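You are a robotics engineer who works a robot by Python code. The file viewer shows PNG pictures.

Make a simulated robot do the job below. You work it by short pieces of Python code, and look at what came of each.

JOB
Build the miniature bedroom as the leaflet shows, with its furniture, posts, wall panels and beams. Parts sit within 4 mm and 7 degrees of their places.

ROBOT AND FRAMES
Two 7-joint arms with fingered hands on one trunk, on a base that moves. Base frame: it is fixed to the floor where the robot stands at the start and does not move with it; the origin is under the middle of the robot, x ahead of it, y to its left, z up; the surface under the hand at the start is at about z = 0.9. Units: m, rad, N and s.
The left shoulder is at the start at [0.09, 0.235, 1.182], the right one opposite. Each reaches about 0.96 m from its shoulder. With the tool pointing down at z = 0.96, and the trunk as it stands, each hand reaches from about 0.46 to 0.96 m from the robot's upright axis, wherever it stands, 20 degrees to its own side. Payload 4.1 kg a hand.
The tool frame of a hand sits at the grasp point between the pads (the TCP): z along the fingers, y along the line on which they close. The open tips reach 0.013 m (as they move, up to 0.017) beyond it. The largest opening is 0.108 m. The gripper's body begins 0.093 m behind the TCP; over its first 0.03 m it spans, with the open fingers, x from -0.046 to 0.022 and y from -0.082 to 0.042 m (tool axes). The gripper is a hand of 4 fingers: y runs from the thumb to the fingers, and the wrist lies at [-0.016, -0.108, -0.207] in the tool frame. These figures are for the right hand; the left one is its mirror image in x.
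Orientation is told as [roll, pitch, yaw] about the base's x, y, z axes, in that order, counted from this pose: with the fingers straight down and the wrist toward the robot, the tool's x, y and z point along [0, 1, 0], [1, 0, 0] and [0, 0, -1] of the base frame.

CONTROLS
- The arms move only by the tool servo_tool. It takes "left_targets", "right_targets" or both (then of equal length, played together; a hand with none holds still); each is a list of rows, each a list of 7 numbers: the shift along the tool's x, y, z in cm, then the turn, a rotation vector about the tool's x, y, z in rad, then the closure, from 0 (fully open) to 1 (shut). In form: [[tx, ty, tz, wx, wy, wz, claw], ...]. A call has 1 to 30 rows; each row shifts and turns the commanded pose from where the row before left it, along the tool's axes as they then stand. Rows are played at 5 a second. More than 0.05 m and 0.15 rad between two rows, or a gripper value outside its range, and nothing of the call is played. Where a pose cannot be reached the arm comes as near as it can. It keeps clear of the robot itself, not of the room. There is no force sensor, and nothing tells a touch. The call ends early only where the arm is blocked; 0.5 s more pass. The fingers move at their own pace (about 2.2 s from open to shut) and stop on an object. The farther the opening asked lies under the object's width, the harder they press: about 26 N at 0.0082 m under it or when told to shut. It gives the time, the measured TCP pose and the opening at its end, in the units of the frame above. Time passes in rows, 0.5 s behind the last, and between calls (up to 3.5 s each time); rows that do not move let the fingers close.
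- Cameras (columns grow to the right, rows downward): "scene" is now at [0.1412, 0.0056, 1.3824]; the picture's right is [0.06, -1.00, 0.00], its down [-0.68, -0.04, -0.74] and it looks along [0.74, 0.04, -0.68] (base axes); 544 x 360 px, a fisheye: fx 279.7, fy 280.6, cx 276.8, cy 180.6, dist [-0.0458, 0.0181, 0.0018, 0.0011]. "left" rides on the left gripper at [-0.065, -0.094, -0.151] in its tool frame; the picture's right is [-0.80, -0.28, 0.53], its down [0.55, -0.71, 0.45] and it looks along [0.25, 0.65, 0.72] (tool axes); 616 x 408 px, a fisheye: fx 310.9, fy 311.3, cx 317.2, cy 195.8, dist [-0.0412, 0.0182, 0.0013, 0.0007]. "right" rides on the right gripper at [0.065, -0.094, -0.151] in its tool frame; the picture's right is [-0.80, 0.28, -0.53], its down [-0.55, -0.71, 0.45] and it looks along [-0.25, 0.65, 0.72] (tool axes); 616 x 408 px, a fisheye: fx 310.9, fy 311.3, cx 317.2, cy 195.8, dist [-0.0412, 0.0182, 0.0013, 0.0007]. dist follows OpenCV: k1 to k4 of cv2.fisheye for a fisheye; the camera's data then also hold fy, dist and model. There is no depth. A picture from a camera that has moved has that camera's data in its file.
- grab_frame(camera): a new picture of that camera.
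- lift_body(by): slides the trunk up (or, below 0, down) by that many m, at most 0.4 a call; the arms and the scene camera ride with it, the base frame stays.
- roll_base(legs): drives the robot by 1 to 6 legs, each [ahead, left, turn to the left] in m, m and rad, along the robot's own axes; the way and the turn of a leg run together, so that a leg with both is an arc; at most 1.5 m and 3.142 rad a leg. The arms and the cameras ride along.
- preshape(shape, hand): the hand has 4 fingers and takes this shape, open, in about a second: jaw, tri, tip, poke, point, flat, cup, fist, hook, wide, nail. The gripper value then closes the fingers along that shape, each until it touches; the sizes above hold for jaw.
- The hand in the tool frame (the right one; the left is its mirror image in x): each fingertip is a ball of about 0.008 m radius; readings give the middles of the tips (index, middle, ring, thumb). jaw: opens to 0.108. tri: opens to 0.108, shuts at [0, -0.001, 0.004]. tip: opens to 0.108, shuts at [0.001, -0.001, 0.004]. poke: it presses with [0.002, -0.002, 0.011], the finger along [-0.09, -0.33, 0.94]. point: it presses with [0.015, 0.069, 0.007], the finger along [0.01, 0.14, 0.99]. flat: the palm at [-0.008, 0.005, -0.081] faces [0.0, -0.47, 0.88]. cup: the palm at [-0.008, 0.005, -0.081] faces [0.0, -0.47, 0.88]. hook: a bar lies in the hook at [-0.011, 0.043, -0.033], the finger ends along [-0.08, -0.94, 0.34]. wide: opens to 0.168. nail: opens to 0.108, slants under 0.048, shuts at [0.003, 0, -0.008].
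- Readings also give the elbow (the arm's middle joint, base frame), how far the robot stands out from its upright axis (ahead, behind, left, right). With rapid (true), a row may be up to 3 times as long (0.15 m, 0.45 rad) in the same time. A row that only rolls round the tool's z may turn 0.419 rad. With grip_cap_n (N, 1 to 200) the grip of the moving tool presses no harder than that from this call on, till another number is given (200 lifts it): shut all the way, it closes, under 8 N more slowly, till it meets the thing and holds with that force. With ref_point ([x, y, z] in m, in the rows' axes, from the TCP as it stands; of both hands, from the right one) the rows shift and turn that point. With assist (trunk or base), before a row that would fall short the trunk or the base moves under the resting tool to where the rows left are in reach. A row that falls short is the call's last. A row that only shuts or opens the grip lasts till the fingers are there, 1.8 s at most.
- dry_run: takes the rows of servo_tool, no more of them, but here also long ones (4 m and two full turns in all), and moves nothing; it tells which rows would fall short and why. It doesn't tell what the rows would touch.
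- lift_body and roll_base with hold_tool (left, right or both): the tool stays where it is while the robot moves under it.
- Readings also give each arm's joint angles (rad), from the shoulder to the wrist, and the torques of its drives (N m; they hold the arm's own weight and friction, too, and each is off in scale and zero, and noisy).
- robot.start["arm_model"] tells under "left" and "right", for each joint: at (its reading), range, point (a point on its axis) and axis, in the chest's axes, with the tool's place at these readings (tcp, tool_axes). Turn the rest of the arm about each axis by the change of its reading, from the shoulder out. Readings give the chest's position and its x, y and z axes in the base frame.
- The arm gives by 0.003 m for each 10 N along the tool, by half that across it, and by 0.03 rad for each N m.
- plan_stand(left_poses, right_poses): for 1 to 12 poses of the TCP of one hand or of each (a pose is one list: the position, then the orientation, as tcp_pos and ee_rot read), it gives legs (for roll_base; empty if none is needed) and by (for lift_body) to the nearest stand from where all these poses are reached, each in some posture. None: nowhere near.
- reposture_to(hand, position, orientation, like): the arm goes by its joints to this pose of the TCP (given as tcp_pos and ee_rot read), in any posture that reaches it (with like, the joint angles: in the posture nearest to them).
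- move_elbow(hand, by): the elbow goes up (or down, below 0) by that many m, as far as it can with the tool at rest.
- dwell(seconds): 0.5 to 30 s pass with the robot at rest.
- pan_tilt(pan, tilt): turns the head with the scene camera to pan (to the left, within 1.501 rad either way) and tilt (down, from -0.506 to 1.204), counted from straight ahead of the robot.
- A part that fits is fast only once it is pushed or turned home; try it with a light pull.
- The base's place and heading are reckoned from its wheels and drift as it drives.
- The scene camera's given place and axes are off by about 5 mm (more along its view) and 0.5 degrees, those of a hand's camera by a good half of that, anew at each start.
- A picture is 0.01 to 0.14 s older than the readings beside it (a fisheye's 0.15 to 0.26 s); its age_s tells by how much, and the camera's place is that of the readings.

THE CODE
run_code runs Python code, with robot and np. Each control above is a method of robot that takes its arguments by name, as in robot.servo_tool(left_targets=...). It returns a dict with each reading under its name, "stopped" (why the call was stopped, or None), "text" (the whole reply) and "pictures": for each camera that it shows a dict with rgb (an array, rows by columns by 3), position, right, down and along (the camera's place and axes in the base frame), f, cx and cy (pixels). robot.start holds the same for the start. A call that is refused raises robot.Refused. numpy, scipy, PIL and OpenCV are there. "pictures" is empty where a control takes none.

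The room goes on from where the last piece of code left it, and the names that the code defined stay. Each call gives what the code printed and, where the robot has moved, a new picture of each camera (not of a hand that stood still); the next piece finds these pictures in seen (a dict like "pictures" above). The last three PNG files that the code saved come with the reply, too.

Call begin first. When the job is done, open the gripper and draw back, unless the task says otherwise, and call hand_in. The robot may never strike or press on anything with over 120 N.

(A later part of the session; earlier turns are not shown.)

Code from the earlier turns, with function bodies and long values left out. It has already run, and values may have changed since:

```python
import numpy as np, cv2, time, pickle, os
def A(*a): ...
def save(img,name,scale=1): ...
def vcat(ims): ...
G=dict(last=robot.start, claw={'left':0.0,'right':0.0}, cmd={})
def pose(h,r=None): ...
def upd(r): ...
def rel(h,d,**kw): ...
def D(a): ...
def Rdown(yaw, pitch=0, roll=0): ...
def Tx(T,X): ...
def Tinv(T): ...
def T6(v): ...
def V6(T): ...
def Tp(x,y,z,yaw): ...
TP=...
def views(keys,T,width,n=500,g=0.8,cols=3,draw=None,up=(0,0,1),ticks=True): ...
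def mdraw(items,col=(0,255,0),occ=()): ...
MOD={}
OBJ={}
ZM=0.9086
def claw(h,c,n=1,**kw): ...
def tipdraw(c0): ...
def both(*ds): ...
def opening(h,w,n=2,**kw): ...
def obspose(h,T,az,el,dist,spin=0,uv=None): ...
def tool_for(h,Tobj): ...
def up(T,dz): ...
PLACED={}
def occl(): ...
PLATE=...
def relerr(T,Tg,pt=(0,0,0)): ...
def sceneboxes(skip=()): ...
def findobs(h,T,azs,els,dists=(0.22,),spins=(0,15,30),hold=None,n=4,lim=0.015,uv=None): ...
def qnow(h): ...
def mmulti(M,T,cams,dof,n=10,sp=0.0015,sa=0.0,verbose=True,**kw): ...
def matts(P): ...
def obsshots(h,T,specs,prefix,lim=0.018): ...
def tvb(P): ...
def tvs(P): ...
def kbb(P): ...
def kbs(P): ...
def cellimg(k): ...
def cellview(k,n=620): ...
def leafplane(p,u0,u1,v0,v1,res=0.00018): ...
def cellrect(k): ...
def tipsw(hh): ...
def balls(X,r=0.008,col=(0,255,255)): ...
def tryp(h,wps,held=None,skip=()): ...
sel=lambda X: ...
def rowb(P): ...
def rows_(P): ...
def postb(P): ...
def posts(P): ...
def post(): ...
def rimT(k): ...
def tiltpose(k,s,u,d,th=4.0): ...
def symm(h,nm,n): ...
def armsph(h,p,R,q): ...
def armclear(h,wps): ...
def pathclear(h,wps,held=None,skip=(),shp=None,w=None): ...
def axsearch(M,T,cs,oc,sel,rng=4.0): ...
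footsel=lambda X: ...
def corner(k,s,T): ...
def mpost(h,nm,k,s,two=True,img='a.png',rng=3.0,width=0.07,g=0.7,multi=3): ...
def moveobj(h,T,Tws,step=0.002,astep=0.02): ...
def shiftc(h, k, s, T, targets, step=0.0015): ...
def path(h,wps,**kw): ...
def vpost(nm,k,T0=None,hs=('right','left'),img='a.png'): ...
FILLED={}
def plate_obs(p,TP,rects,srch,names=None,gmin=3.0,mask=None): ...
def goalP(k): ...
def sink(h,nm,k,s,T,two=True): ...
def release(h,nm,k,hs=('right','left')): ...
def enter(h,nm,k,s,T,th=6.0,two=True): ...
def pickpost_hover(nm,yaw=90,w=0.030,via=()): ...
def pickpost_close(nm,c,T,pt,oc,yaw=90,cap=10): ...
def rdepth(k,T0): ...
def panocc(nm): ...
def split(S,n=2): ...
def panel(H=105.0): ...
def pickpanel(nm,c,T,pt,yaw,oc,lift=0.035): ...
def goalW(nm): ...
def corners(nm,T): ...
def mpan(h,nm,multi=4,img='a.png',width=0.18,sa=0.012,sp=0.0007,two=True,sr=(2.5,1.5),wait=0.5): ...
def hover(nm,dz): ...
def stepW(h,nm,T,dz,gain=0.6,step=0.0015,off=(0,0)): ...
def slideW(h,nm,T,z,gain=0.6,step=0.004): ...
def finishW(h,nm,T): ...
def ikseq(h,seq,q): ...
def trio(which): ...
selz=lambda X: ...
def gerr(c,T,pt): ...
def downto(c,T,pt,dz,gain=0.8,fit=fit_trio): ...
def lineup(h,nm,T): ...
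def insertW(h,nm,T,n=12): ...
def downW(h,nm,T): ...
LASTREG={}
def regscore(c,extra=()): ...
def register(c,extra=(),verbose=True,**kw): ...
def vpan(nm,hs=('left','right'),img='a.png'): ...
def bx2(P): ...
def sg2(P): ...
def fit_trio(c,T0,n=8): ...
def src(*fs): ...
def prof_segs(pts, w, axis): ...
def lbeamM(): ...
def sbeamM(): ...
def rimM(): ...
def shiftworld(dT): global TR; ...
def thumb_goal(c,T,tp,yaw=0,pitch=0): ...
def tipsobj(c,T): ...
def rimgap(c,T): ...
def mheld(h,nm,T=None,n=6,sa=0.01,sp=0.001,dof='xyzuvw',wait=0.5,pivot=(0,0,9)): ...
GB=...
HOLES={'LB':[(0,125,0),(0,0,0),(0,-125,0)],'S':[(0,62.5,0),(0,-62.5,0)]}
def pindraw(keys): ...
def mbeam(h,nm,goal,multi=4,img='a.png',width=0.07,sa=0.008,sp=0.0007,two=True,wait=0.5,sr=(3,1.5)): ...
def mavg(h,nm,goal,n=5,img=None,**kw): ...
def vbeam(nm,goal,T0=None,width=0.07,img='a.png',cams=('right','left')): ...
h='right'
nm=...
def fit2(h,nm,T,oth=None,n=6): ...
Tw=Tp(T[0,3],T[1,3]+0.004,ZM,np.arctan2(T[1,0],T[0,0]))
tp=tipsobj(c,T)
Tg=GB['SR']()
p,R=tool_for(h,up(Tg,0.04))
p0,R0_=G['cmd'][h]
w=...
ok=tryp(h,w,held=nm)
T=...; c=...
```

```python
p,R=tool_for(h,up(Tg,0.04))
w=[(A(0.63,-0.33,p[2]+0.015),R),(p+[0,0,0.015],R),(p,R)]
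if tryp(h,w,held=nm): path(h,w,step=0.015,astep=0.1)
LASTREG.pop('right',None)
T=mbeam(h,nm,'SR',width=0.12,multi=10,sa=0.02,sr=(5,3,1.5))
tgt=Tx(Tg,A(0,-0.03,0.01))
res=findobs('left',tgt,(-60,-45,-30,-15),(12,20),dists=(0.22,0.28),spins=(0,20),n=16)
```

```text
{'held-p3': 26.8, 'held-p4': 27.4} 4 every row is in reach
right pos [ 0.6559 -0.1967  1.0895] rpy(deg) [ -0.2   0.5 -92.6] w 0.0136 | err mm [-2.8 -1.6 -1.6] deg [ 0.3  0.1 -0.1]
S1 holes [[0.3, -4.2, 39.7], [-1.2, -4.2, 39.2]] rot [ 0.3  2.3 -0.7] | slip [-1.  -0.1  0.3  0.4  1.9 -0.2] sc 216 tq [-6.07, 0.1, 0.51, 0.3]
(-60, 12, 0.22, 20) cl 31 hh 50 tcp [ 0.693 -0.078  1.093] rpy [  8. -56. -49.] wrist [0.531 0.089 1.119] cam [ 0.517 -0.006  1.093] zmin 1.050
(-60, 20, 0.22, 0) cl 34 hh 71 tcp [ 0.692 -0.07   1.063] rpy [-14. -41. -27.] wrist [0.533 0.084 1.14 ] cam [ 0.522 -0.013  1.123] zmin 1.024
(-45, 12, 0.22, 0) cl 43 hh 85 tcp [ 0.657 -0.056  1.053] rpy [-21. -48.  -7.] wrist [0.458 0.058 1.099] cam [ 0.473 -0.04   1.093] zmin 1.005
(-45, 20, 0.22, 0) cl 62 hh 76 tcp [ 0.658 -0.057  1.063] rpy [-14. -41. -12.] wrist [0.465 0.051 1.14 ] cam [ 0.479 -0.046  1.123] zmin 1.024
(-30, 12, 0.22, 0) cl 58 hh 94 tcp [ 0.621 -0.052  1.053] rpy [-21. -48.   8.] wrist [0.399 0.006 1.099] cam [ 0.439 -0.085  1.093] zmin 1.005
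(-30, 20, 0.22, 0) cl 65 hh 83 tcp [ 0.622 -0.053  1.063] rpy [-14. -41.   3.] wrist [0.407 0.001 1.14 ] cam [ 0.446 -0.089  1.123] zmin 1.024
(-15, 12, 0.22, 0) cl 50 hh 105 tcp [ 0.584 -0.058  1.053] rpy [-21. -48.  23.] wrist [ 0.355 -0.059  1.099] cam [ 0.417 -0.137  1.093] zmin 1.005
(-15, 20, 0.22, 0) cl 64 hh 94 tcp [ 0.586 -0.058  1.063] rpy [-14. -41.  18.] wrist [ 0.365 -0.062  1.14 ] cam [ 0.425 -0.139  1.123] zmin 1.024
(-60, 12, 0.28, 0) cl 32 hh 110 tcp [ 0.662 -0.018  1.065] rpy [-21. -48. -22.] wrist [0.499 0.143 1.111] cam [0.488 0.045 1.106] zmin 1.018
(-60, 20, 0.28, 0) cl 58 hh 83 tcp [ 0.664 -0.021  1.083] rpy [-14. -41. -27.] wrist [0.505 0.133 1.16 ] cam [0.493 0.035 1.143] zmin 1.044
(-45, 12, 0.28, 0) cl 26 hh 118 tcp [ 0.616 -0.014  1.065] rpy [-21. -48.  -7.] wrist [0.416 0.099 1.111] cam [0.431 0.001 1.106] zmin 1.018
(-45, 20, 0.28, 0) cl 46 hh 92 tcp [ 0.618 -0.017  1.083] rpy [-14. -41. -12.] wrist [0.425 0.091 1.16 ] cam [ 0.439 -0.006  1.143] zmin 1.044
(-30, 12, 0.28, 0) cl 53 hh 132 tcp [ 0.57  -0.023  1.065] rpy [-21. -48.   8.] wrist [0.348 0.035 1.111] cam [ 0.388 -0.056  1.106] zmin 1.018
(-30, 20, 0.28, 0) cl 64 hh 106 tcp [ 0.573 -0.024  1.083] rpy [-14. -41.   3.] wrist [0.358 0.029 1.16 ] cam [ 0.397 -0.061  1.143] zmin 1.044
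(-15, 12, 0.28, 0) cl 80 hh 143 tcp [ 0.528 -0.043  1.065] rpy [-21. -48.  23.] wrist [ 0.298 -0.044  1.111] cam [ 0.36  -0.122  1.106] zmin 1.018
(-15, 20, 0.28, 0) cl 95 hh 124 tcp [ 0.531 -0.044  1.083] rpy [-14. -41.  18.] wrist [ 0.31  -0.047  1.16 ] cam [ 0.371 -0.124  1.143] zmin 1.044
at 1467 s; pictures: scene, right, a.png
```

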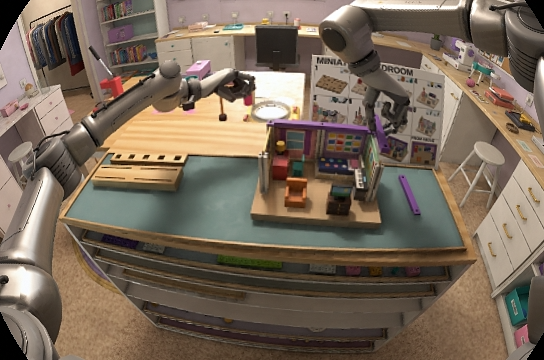

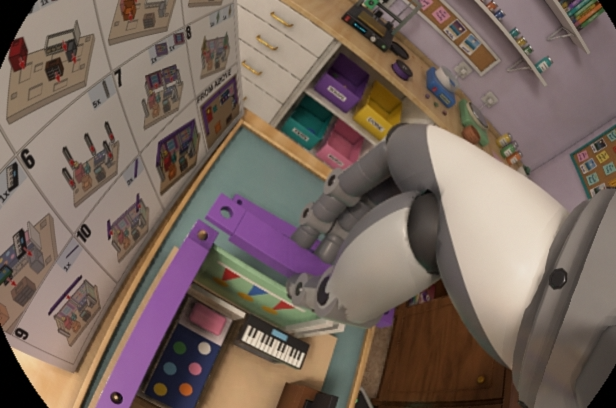

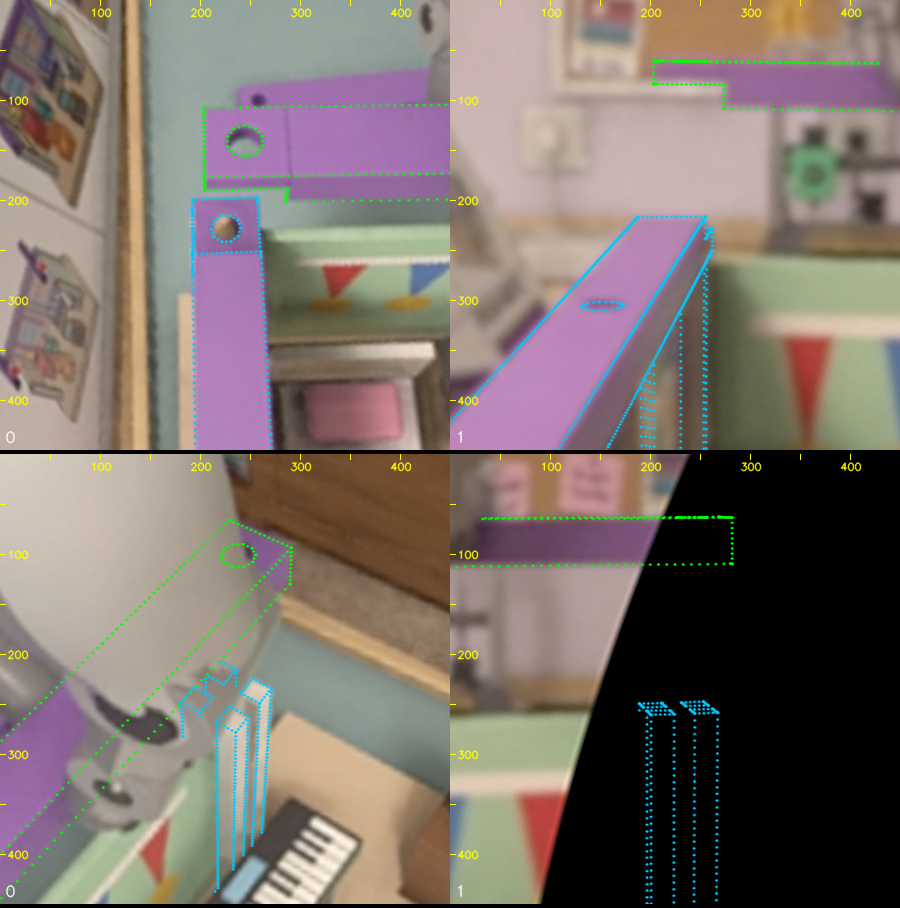

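```python
pr=obspose('left',tgt,-18,18,0.27,0); print(pr[0])
wl=[(A(0.80,0.19,1.13),None),(A(0.60,0.18,1.14),pr[1]),(A(0.53,0.08,1.13),pr[1]),(pr[0]+[0,0.01,0.025],pr[1]),pr]
if tryp('left',wl):
    path('left',wl,step=0.025,astep=0.1); LASTREG.pop('left',None)
    T=mbeam(h,nm,'SR',width=0.12,multi=10,sa=0.02,sr=(5,3,1.5))
```

```text
[ 0.5471 -0.0415  1.0758]
{'arm-mat': -27.9} 10 every row is in reach
left pos [ 0.5504 -0.0417  1.077 ] rpy(deg) [-15.4 -42.8  15.9] w 0.0000 | err mm [ 3.3 -0.2  1.2] deg [ 0.2  0.2 -0.3]
S1 holes [[2.5, -4.5, 38.5], [1.6, -4.5, 38.8]] rot [-0.1  0.6 -0.4] | slip [ 0.8 -0.1 -0.  -0.4 -1.8  0.3] sc 196 tq [-6.16, 0.1, 0.54, 0.3]
at 1475 s; pictures: scene, left, a.png
```

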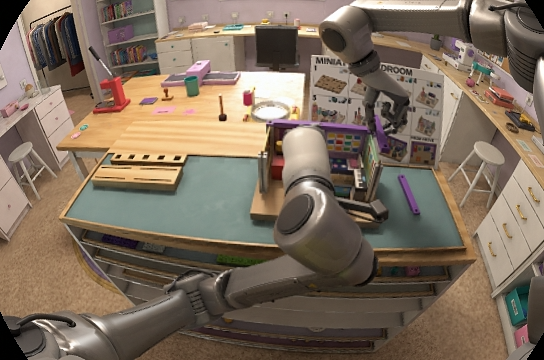

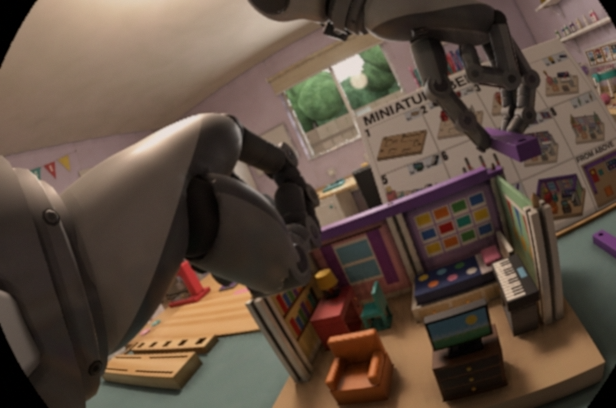

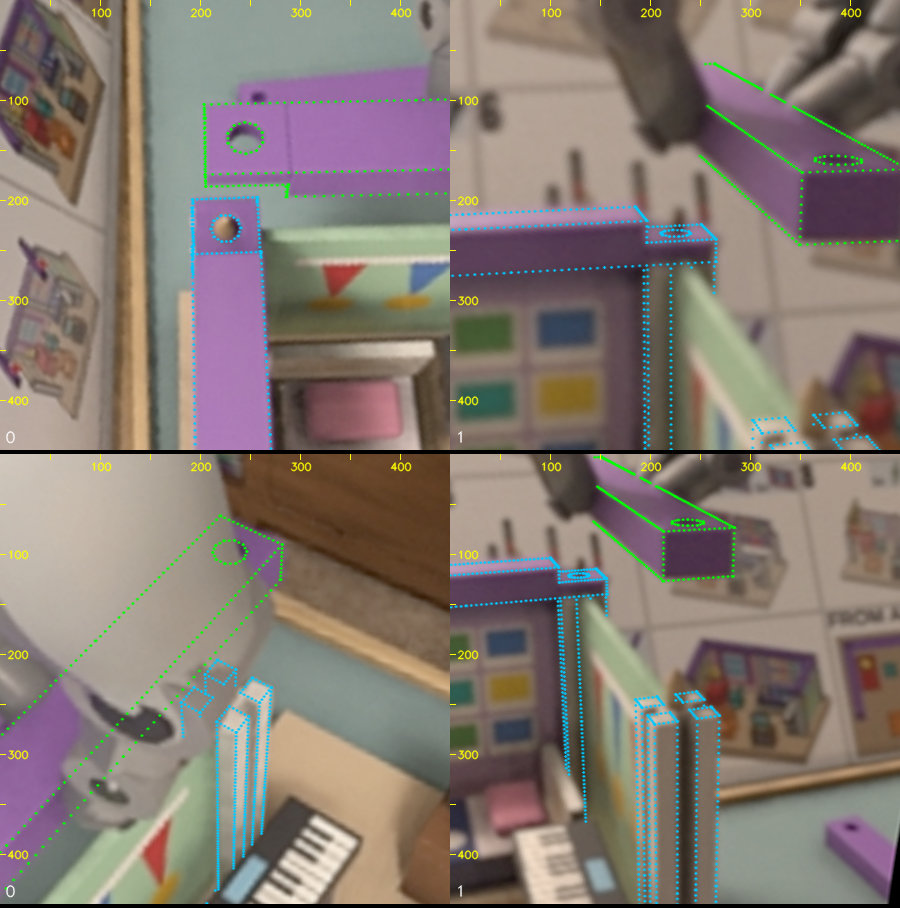

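```python
print(G['last']['left_elbow'],G['last']['left_joint torques'])
q,S=armsph('left',*G['cmd']['left'],qnow('left')); print(np.round(S[::3],3))
print([ (k,v) for k,v in zip(range(3),sceneboxes()) ][:1] if isinstance(sceneboxes(),list) else {k:v for k,v in sceneboxes().items() if k=='mat'})
moveobj(h,T,[up(Tg,0.032),up(Tg,0.022)],step=0.003)
Tm=mavg(h,nm,'SR',n=4,img='a.png')
```

```text
[0.3329, 0.174, 0.8866] [16.9, -4.9, 4.02, 5.01, -0.91, 0.88, 0.04]
[[ 0.324 -0.033  1.145  0.05 ]
 [ 0.319  0.01   1.081  0.052]
 [ 0.314  0.053  1.018  0.055]
 [ 0.31   0.096  0.954  0.057]
 [ 0.305  0.139  0.89   0.059]
 [ 0.281  0.162  0.9    0.07 ]
 [ 0.215  0.187  0.991  0.07 ]
 [ 0.149  0.212  1.082  0.07 ]
 [ 0.083  0.237  1.173  0.07 ]]
[(0, ('plate', array([[ 0.9986,  0.0523,  0.0002,  0.7239],
       [-0.0523,  0.9986,  0.0004, -0.0726],
       [-0.0002, -0.0004,  1.    ,  0.9326],
       [ 0.    ,  0.    ,  0.    ,  1.    ]]), (-198.1, 12.95, -145.1, 145.05, -24, 0)))]
mid [[-1.9, 0.3, 22.8], [-0.3, 0.3, 22.3]] rot [0.2 0.5 0.8] range [0.2 0.1 0.1 0.4 0.8 0.2] | last [[-2.1, 0.3, 23.0], [-0.3, 0.3, 22.1]] tq [-5.93, 0.17, 0.57, 0.25]
at 1480 s; pictures: scene, right, a.png
```

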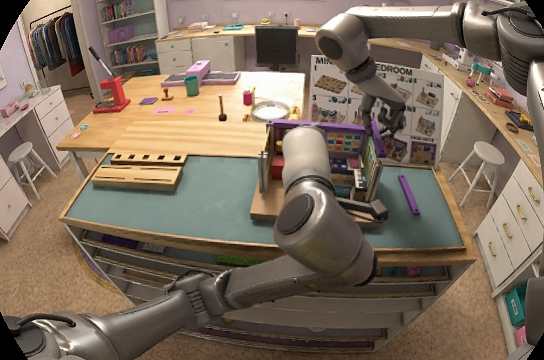

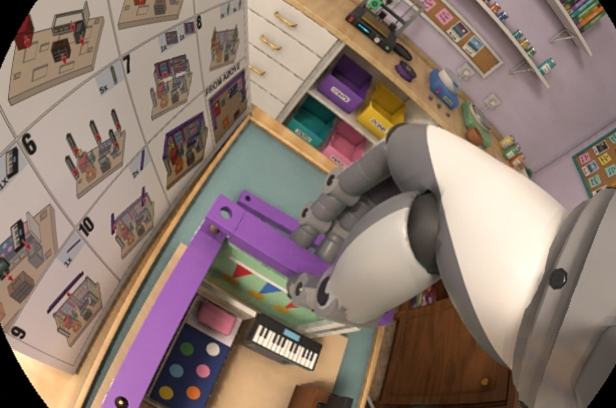

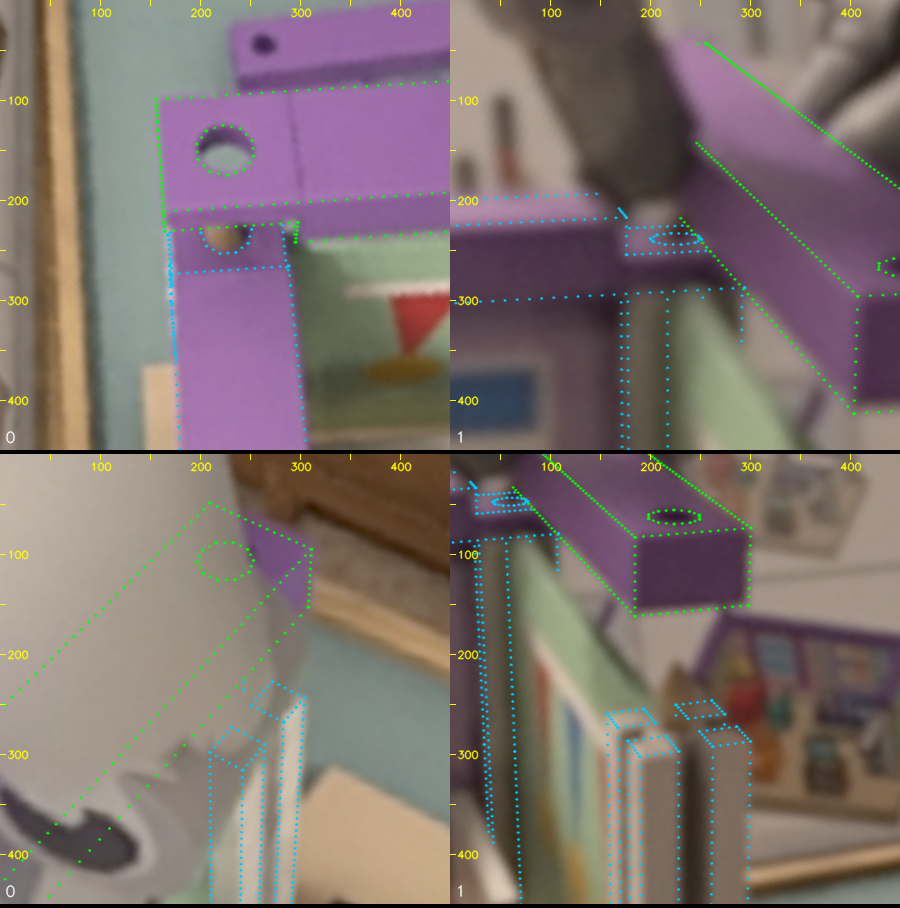

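```python
print(np.round(V6(LASTREG['right'])*([1000]*3+[57.3]*3),1),np.round(V6(LASTREG['left'])*([1000]*3+[57.3]*3),1))
Tb=Tg@Tp(0.0003,-0.0002,0,D(-0.2))
moveobj(h,Tm,[up(Tb,0.0185),up(Tb,0.0145)],step=0.002)
Tm=mavg(h,nm,'SR',n=3,img='a.png')
```

```text
[ 0.8  1.8 -2.  -0.1  0.2  0.2] [-1.2 -1.3 -1.5  0.1 -0.1  0.2]
mid [[0.0, 0.4, 17.0], [0.2, 0.5, 14.3]] rot [ 1.2 -0.2  0.1] range [0.4 0.1 0.3 0.2 0.3 0.2] | last [[0.3, 0.5, 16.8], [0.2, 0.5, 14.3]] tq [-6.29, 0.14, 0.54, 0.28]
at 1483 s; pictures: scene, right, a.png
```

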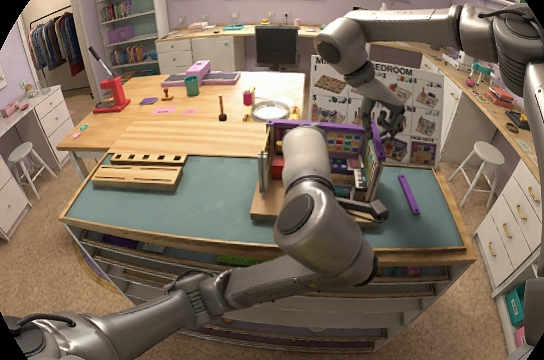

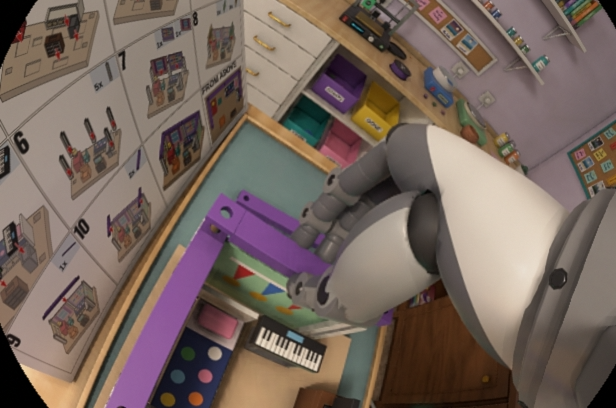

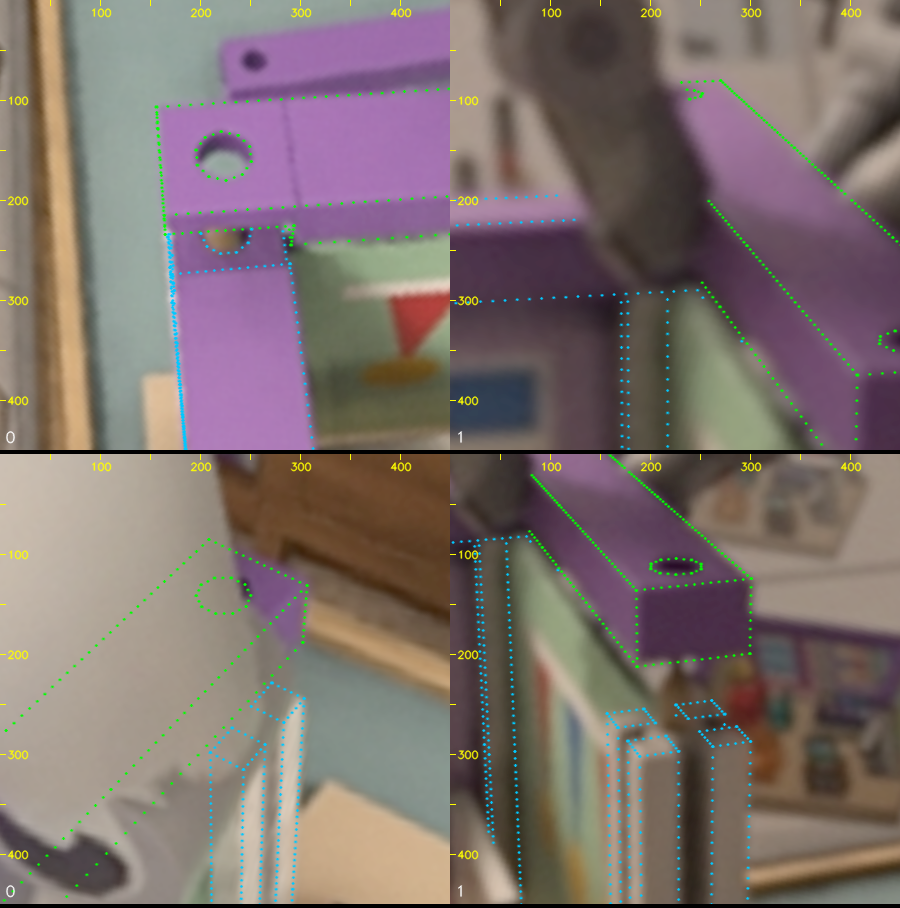

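```python
Tb=Tg@Tp(0.0003,-0.0004,0,D(-0.2))
Tb=Tb@T6([0,0,0,D(0.4),0,0])
moveobj(h,Tm,[up(Tb,0.013),up(Tb,0.008)],step=0.0017)
Tm=mavg(h,nm,'SR',n=2,img='a.png',width=0.05)
```

```text
mid [[1.5, -0.7, 7.2], [1.1, -0.7, 6.9]] rot [ 0.1  0.2 -0.2] range [0.2 0.  0.2 0.1 0.3 0. ] | last [[1.4, -0.6, 7.3], [1.0, -0.6, 7.0]] tq [-5.81, 0.16, 0.59, 0.26]
at 1485 s; pictures: scene, right, a.png
```

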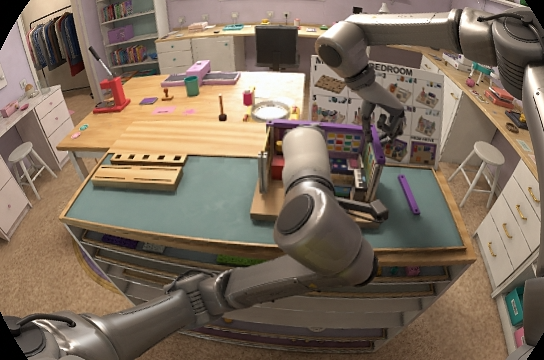

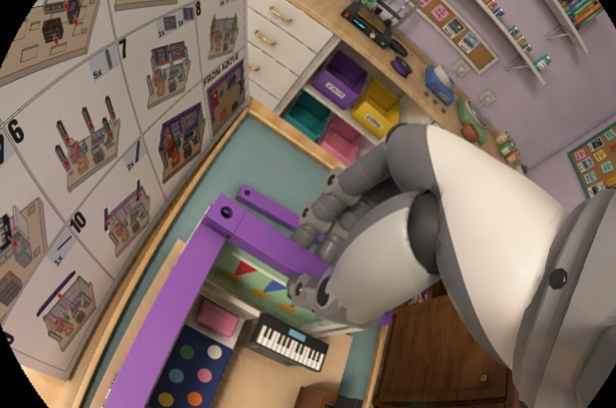

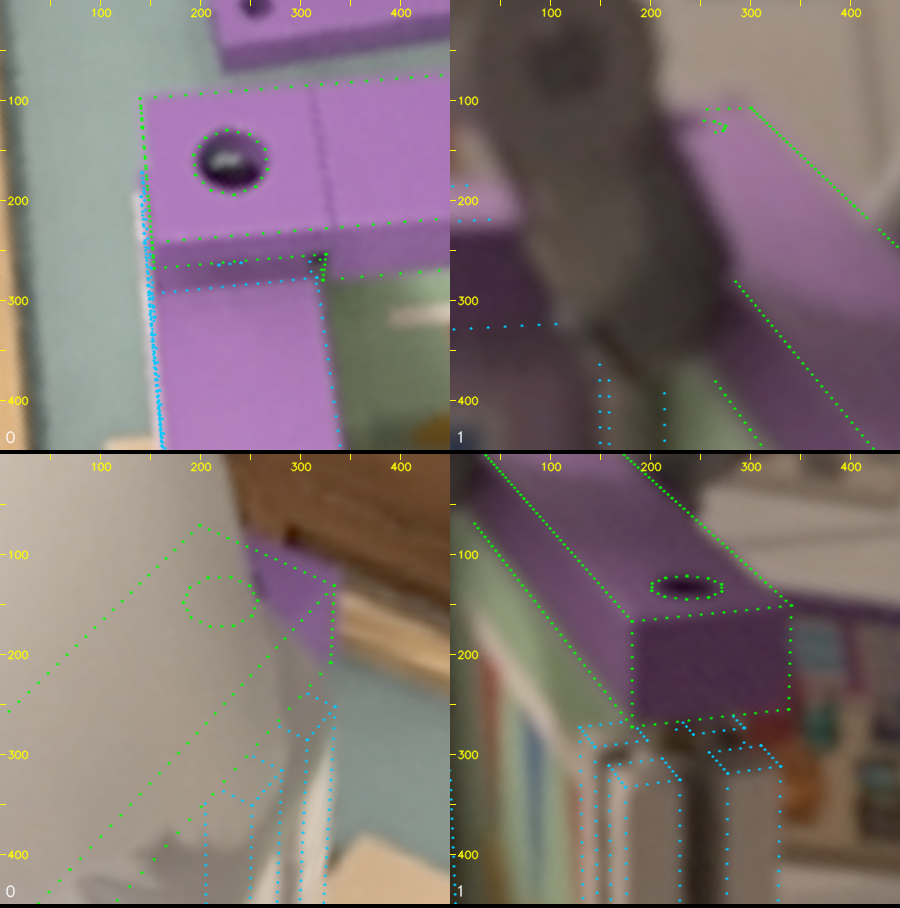

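```python
rel(h,Tg[:3,:3]@A(-0.0006,0.0001,-0.004),step=0.0014,quiet=True); Tm=mavg(h,nm,'SR',n=1,img=None)
e=[relerr(Tm,Tg,q) for q in HOLES['S']]
if max(x[2] for x in e)<4.8:
    rel(h,[0,0,-(relerr(Tm,Tg)[2]+0.3)*0.001],step=0.0012,quiet=True)
Tm=mavg(h,nm,'SR',n=1,img='a.png',width=0.05)
```

```text
mid [[-0.1, 0.2, 4.7], [0.3, 0.3, 1.4]] rot [1.5 0.  0.2] range [0. 0. 0. 0. 0. 0.] | last [[-0.1, 0.2, 4.7], [0.3, 0.3, 1.4]] tq [-5.69, 0.23, 0.58, 0.24]
mid [[-0.6, 0.3, 5.0], [-0.2, 0.4, 0.1]] rot [ 2.2 -0.1  0.2] range [0. 0. 0. 0. 0. 0.] | last [[-0.6, 0.3, 5.0], [-0.2, 0.4, 0.1]] tq [-5.55, 0.33, 0.21, 0.24]
at 1489 s; pictures: scene, right, a.png
```

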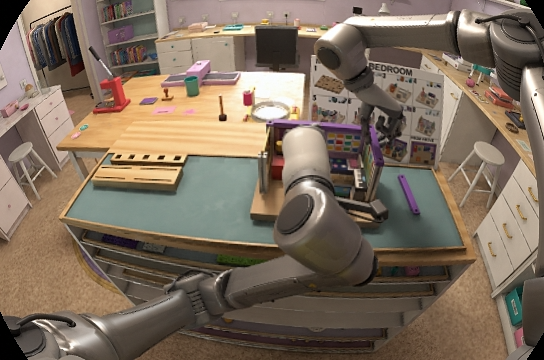

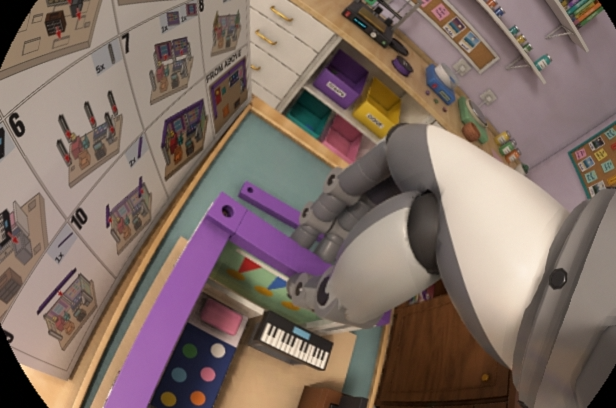

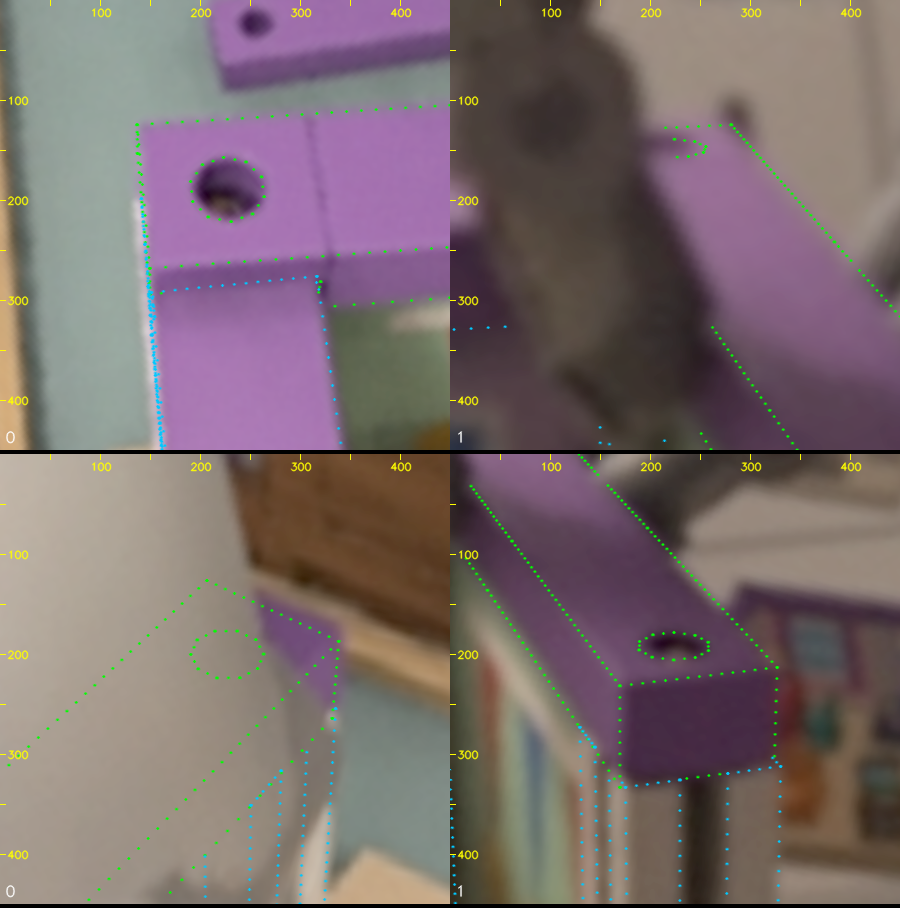

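```python
Tb=Tg@Tp(0.0006,-0.0006,0,D(-0.35))
T1=up(Tb,0.0055)@T6([0,0,0,D(1.8),0,0]); T2=up(Tb,0.002)@T6([0,0,0,D(0.6),0,0])
moveobj(h,Tm,[T1],step=0.0015); Tm=mavg(h,nm,'SR',n=1,img='a.png',width=0.05)
```

```text
mid [[0.5, -1.1, 4.7], [1.0, -1.0, 0.2]] rot [ 2.1 -0.3  0.2] range [0. 0. 0. 0. 0. 0.] | last [[0.5, -1.1, 4.7], [1.0, -1.0, 0.2]] tq [-5.58, 0.28, 0.64, 0.29]
at 1490 s; pictures: scene, a.png
```

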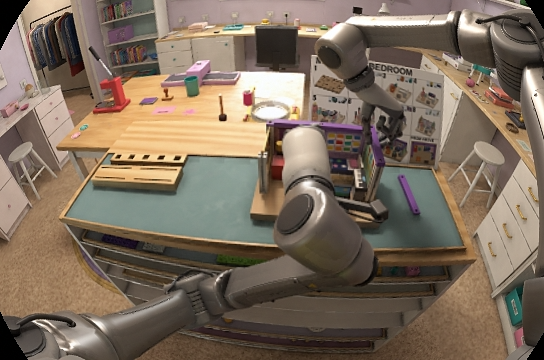

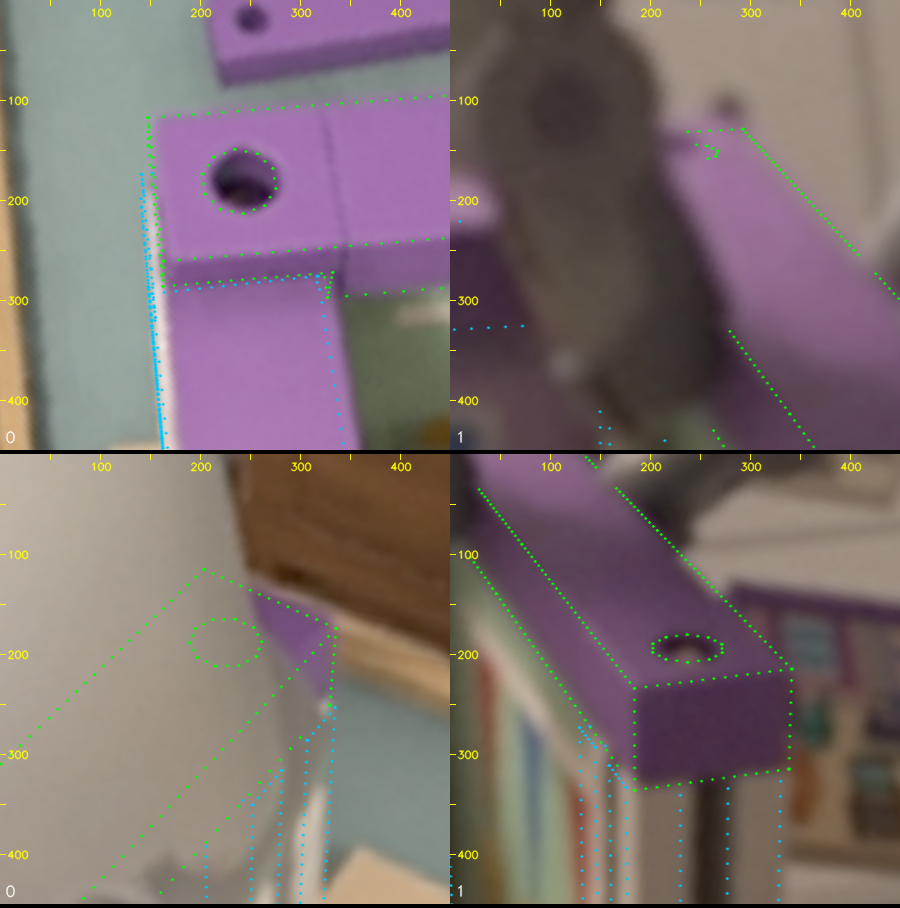

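```python
rel(h,[0,0,0.0045],step=0.0015,quiet=True)
def mboth(nm,goal,img='a.png',width=0.05):
    T=mbeam(h,nm,goal,multi=6,sa=0.012,sr=(4,2.5,1.5),img=None); cs,_=G['meas']; Tg=GB[goal]()
    oc=[(MOD[nm],T),(PLATE,TP)]+[(MOD[k],PLACED[k]) for k in PLACED if k!='LB']
    TL=mmulti(MOD['LB'],PLACED['LB'],cs,'xyw',n=6,sp=0.0008,sa=0.004,sr=(3,1.5),camfree=0.0002,occ=oc,verbose=False); PLACED['LB']=TL
    s=-1 if goal=='SR' else 1; ph=Tx(TL,A(0,s*0.125,0)); print('  LB hole in the goal frame',np.round((Tx(Tinv(Tg),ph)-A(0,0.0625,0))*1000,1))
    if img:
        dr=both(mdraw([(MOD[nm],T)],occ=occl()),mdraw([(MOD[v],PLACED[v],(0,200,255)) for v in PLACED if v in FILLED.values() or v=='LB'],occ=[(MOD[nm],T)]+occl()))
        save(vcat([views(cs,Tx(Tg,np.array(q)*0.001+[0,0,0.008]),width,n=450,cols=2,g=0.7,draw=dr) for q in HOLES['S']]),img)
    return T
T=mboth(nm,'SR')
cs,_=G['meas']; save(views(cs[:1],Tx(Tg,A(0,0.0625,0.01)),0.04,n=700,cols=1,g=0.7),'b.png')
```

```text
S1 holes [[1.9, -1.1, 6.2], [1.3, -1.1, 6.1]] rot [ 0.  -0.3 -0.3] | slip [ 1.  -1.  -2.  -2.1  0.1 -0.4] sc 207 tq [-6.1, 0.17, 0.61, 0.21]
  LB hole in the goal frame [ 0.5  0.2 -0.2]
at 1492 s; pictures: scene, right, a.png, b.png
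```

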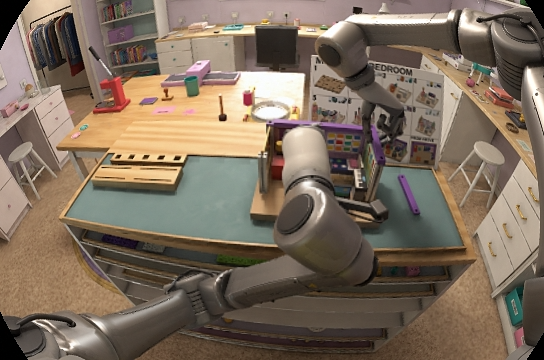

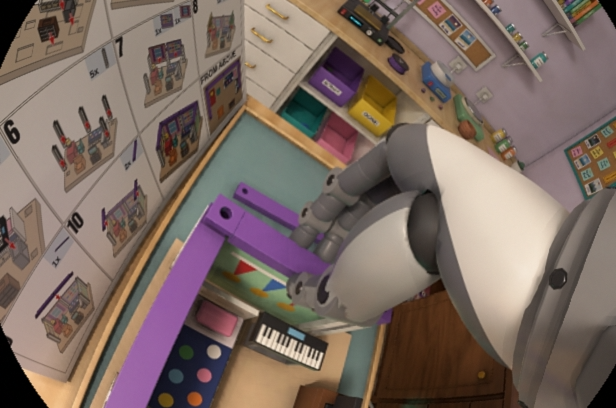

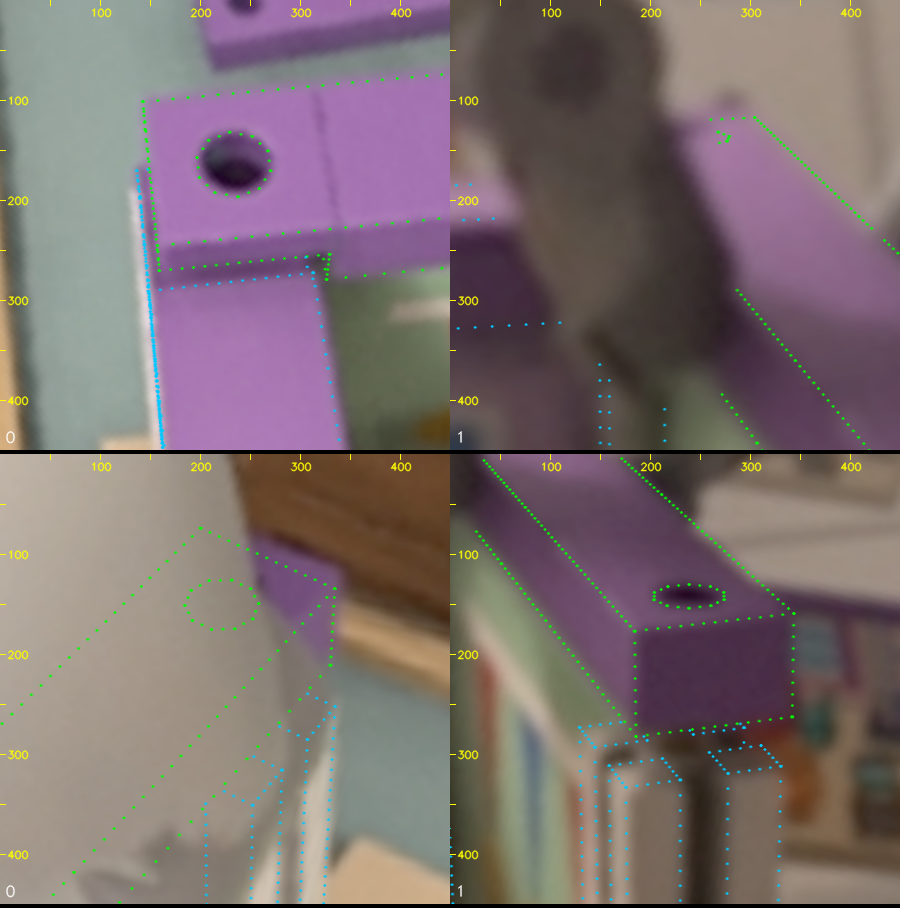

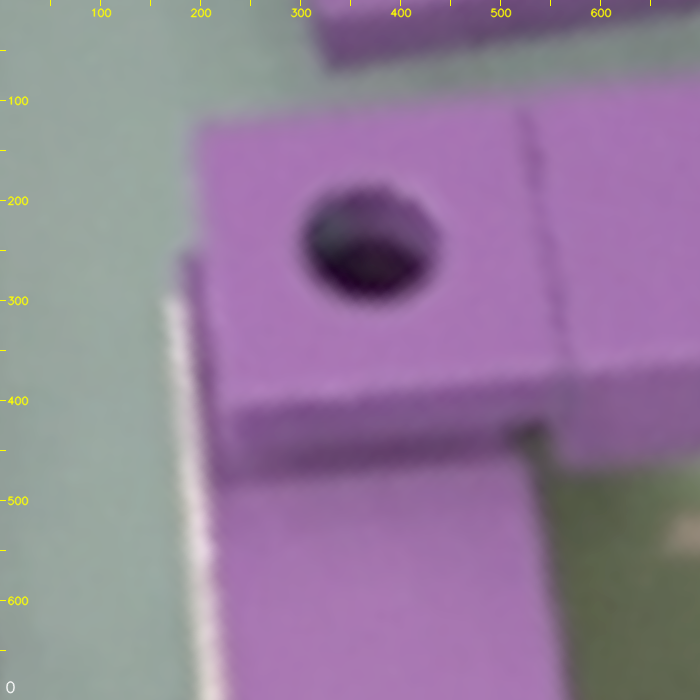

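```python
rel(h,[0,0,-0.0032],step=0.0012,quiet=True); T=mboth(nm,'SR',img=None)
e=[relerr(T,Tg,q) for q in HOLES['S']]
if e[0][2]<4.0:
    rel(h,[0,0,-(relerr(T,Tg)[2]+0.5)*0.001],step=0.0012,quiet=True)
T=mboth(nm,'SR')
```

```text
S1 holes [[2.0, -1.8, 4.0], [1.3, -1.8, 4.7]] rot [-0.3 -0.3 -0.3] | slip [-1.4  0.1  3.3  0.1 -0.1  0.3] sc 208 tq [-6.36, 0.22, 0.63, 0.21]
  LB hole in the goal frame [ 0.1 -0.4 -0.2]
S1 holes [[1.3, -0.5, 4.1], [1.5, -0.5, 4.0]] rot [ 0.  -0.7  0.1] | slip [ 0.   1.2  0.2  0.4 -0.4  0.4] sc 203 tq [-6.06, 0.18, 0.65, 0.22]
  LB hole in the goal frame [-0.1 -0.5 -0.2]
at 1494 s; pictures: scene, a.png
```

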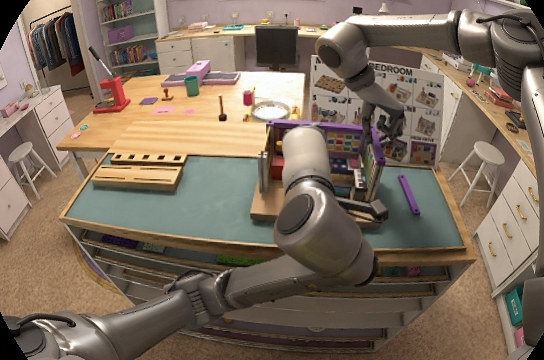

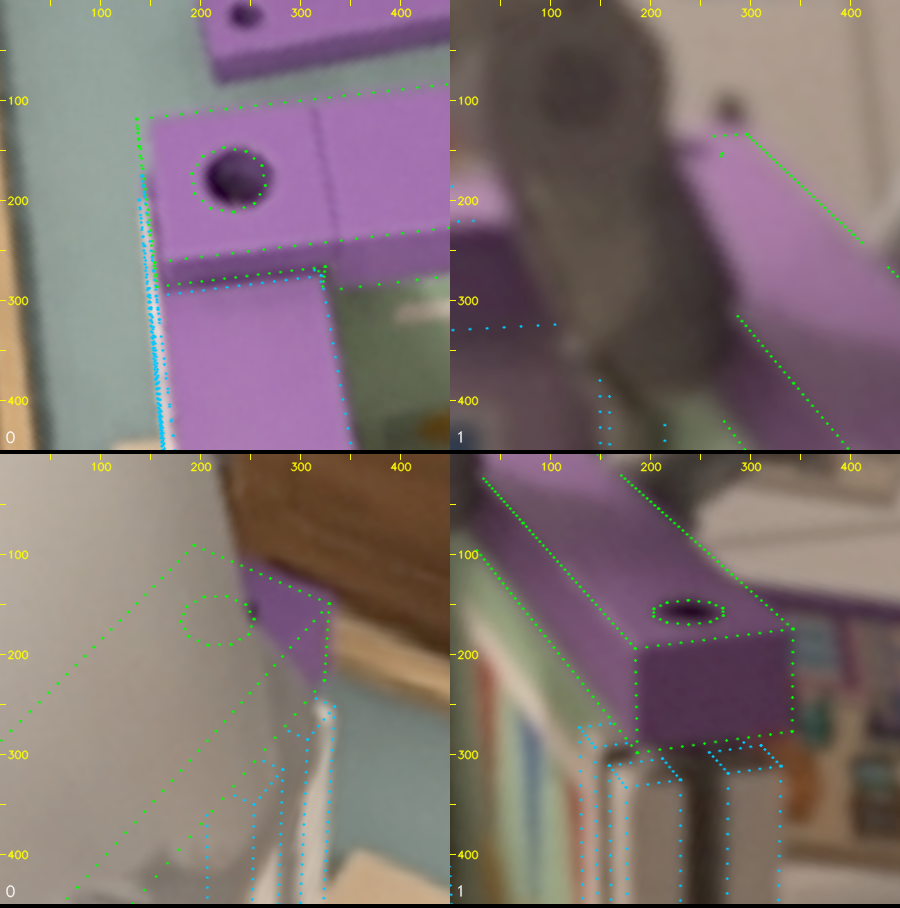

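```python
rel(h,Tg[:3,:3]@A(-0.0003,0.0004,-0.0045),step=0.0012,quiet=True); T=mboth(nm,'SR')
```

```text
S1 holes [[0.1, -0.6, 1.4], [0.8, -0.6, -0.2]] rot [0.7 1.  0.4] | slip [-0.4 -0.5  0.1  0.7  1.7  0.2] sc 188 tq [-5.81, 0.18, 0.6, 0.28]
  LB hole in the goal frame [ 0.  -0.6 -0.2]
at 1496 s; pictures: scene, right, a.png
```

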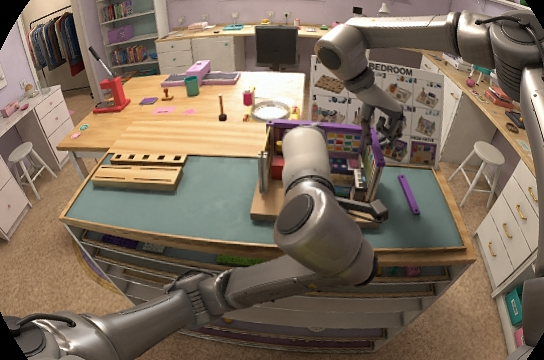

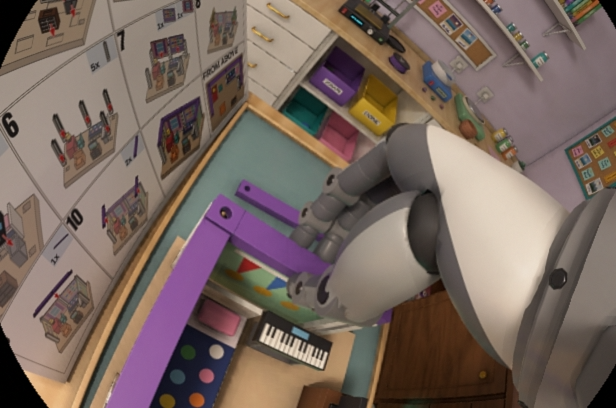

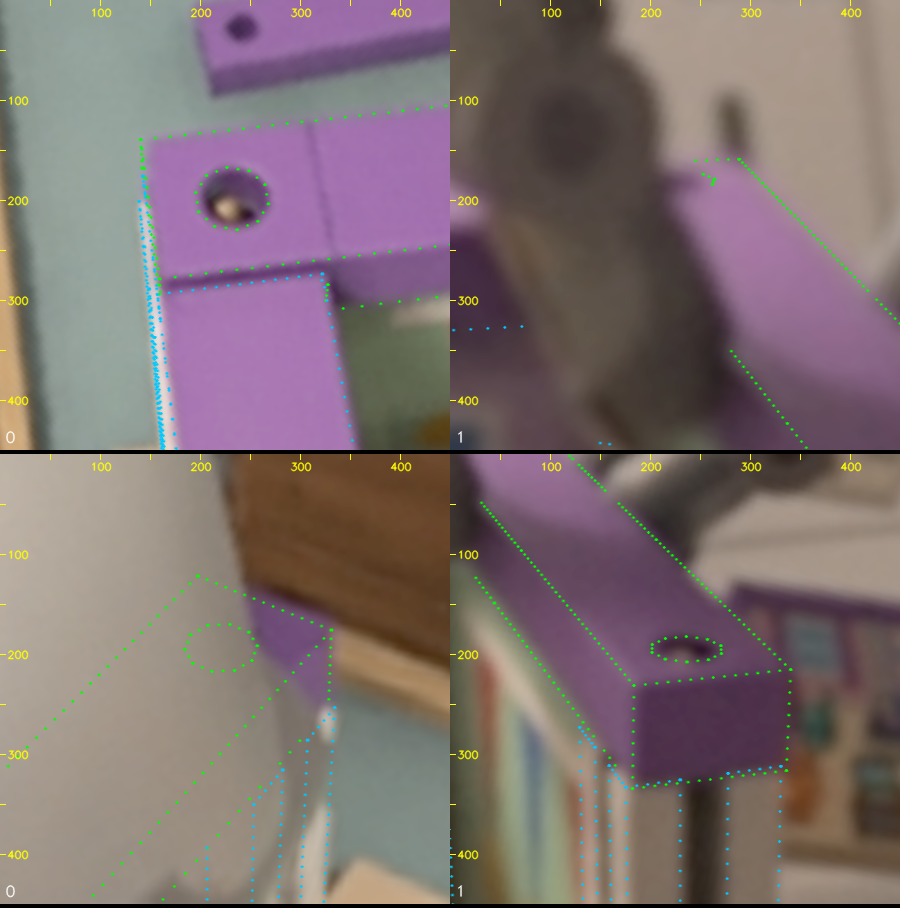

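```python
rel(h,[0,0,-0.002],step=0.0012,quiet=True); T=mboth(nm,'SR',img=None)
rel(h,[0,0,0.0011],step=0.0012,quiet=True); opening(h,0.030,3); rel(h,[0,0,0.04],step=0.008,quiet=True)
T=vbeam('S1','SR',width=0.05)
```

```text
S1 holes [[-0.9, -0.6, 0.2], [0.8, -0.6, -0.3]] rot [ 0.2 -0.1  0.8] | slip [-0.  -0.4  1.  -0.5 -1.1  0.2] sc 185 tq [-5.51, 0.35, 0.41, 0.18]
  LB hole in the goal frame [-1.2 -0.5 -0.2]
S1 holes [[0.3, -0.8, -0.5], [0.9, -0.8, -0.2]] rot [-0.1 -2.3  0.3] sc 297
at 1501 s; pictures: scene, right, a.png
```

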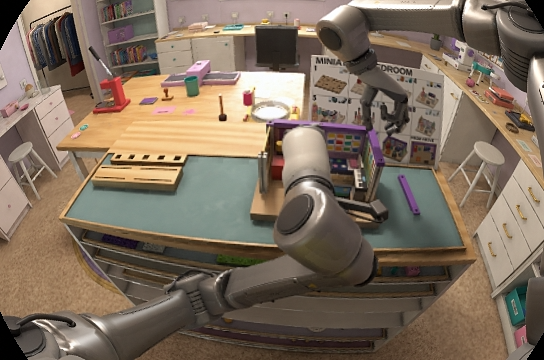

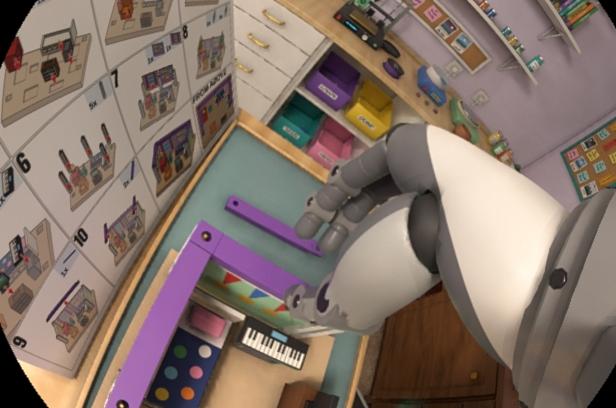

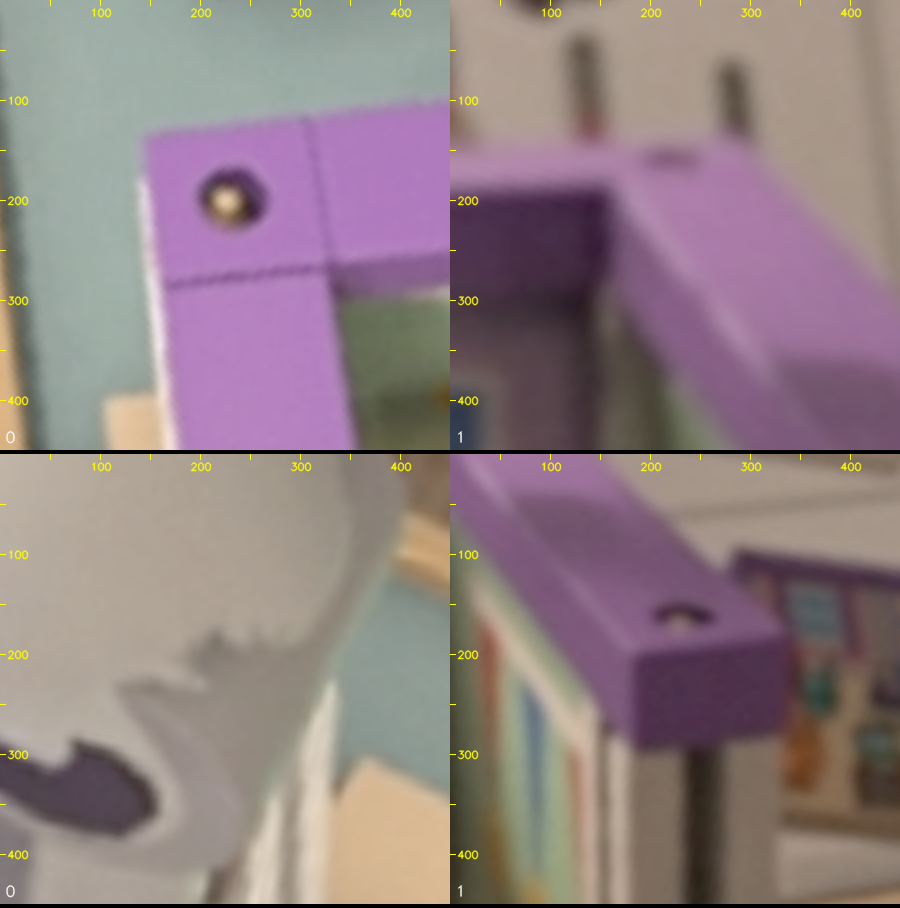

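```python
PLACED['S1']=GB['SR']()@Tp(0.0005,-0.0007,0,0)
def tryq(h,wps,held=None,skip=(),lim=0.004):
    o=pathclear(h,wps,held,skip); ok=tryp(h,wps,held,skip); return ok and min(o.values())>lim
print([b for b in sceneboxes() if b[0]=='mat'])
r=upd(robot.move_elbow(hand='left',by=0.15)); print(r['text'][:200]); print(G['last']['left_elbow'],np.round(qnow('left'),2),pose('left')[0],G['cmd']['left'][0])
```

```text
[('mat', array([[1., 0., 0., 0.],
       [0., 1., 0., 0.],
       [0., 0., 1., 0.],
       [0., 0., 0., 1.]]), (430, 1000, -470, 620, 700, 908.5999999999999))]
time_s: 1502.5
left_tcp_pos: [0.5501, -0.0413, 1.0767]
left_ee_rot: [-0.272, -0.749, 0.282]
left_gripper_width: 0.0
left_shape: fist
left_fingertips: [[-0.008, 0.0088, -0.0197], [0.0099, -0.007, -0.06
[0.3907, 0.2219, 0.945] [ 0.92  0.16 -1.1   2.19 -0.56 -2.01  1.28] [ 0.5501 -0.0413  1.0767] [ 0.5471 -0.0415  1.0758]
at 1503 s; pictures: scene
```

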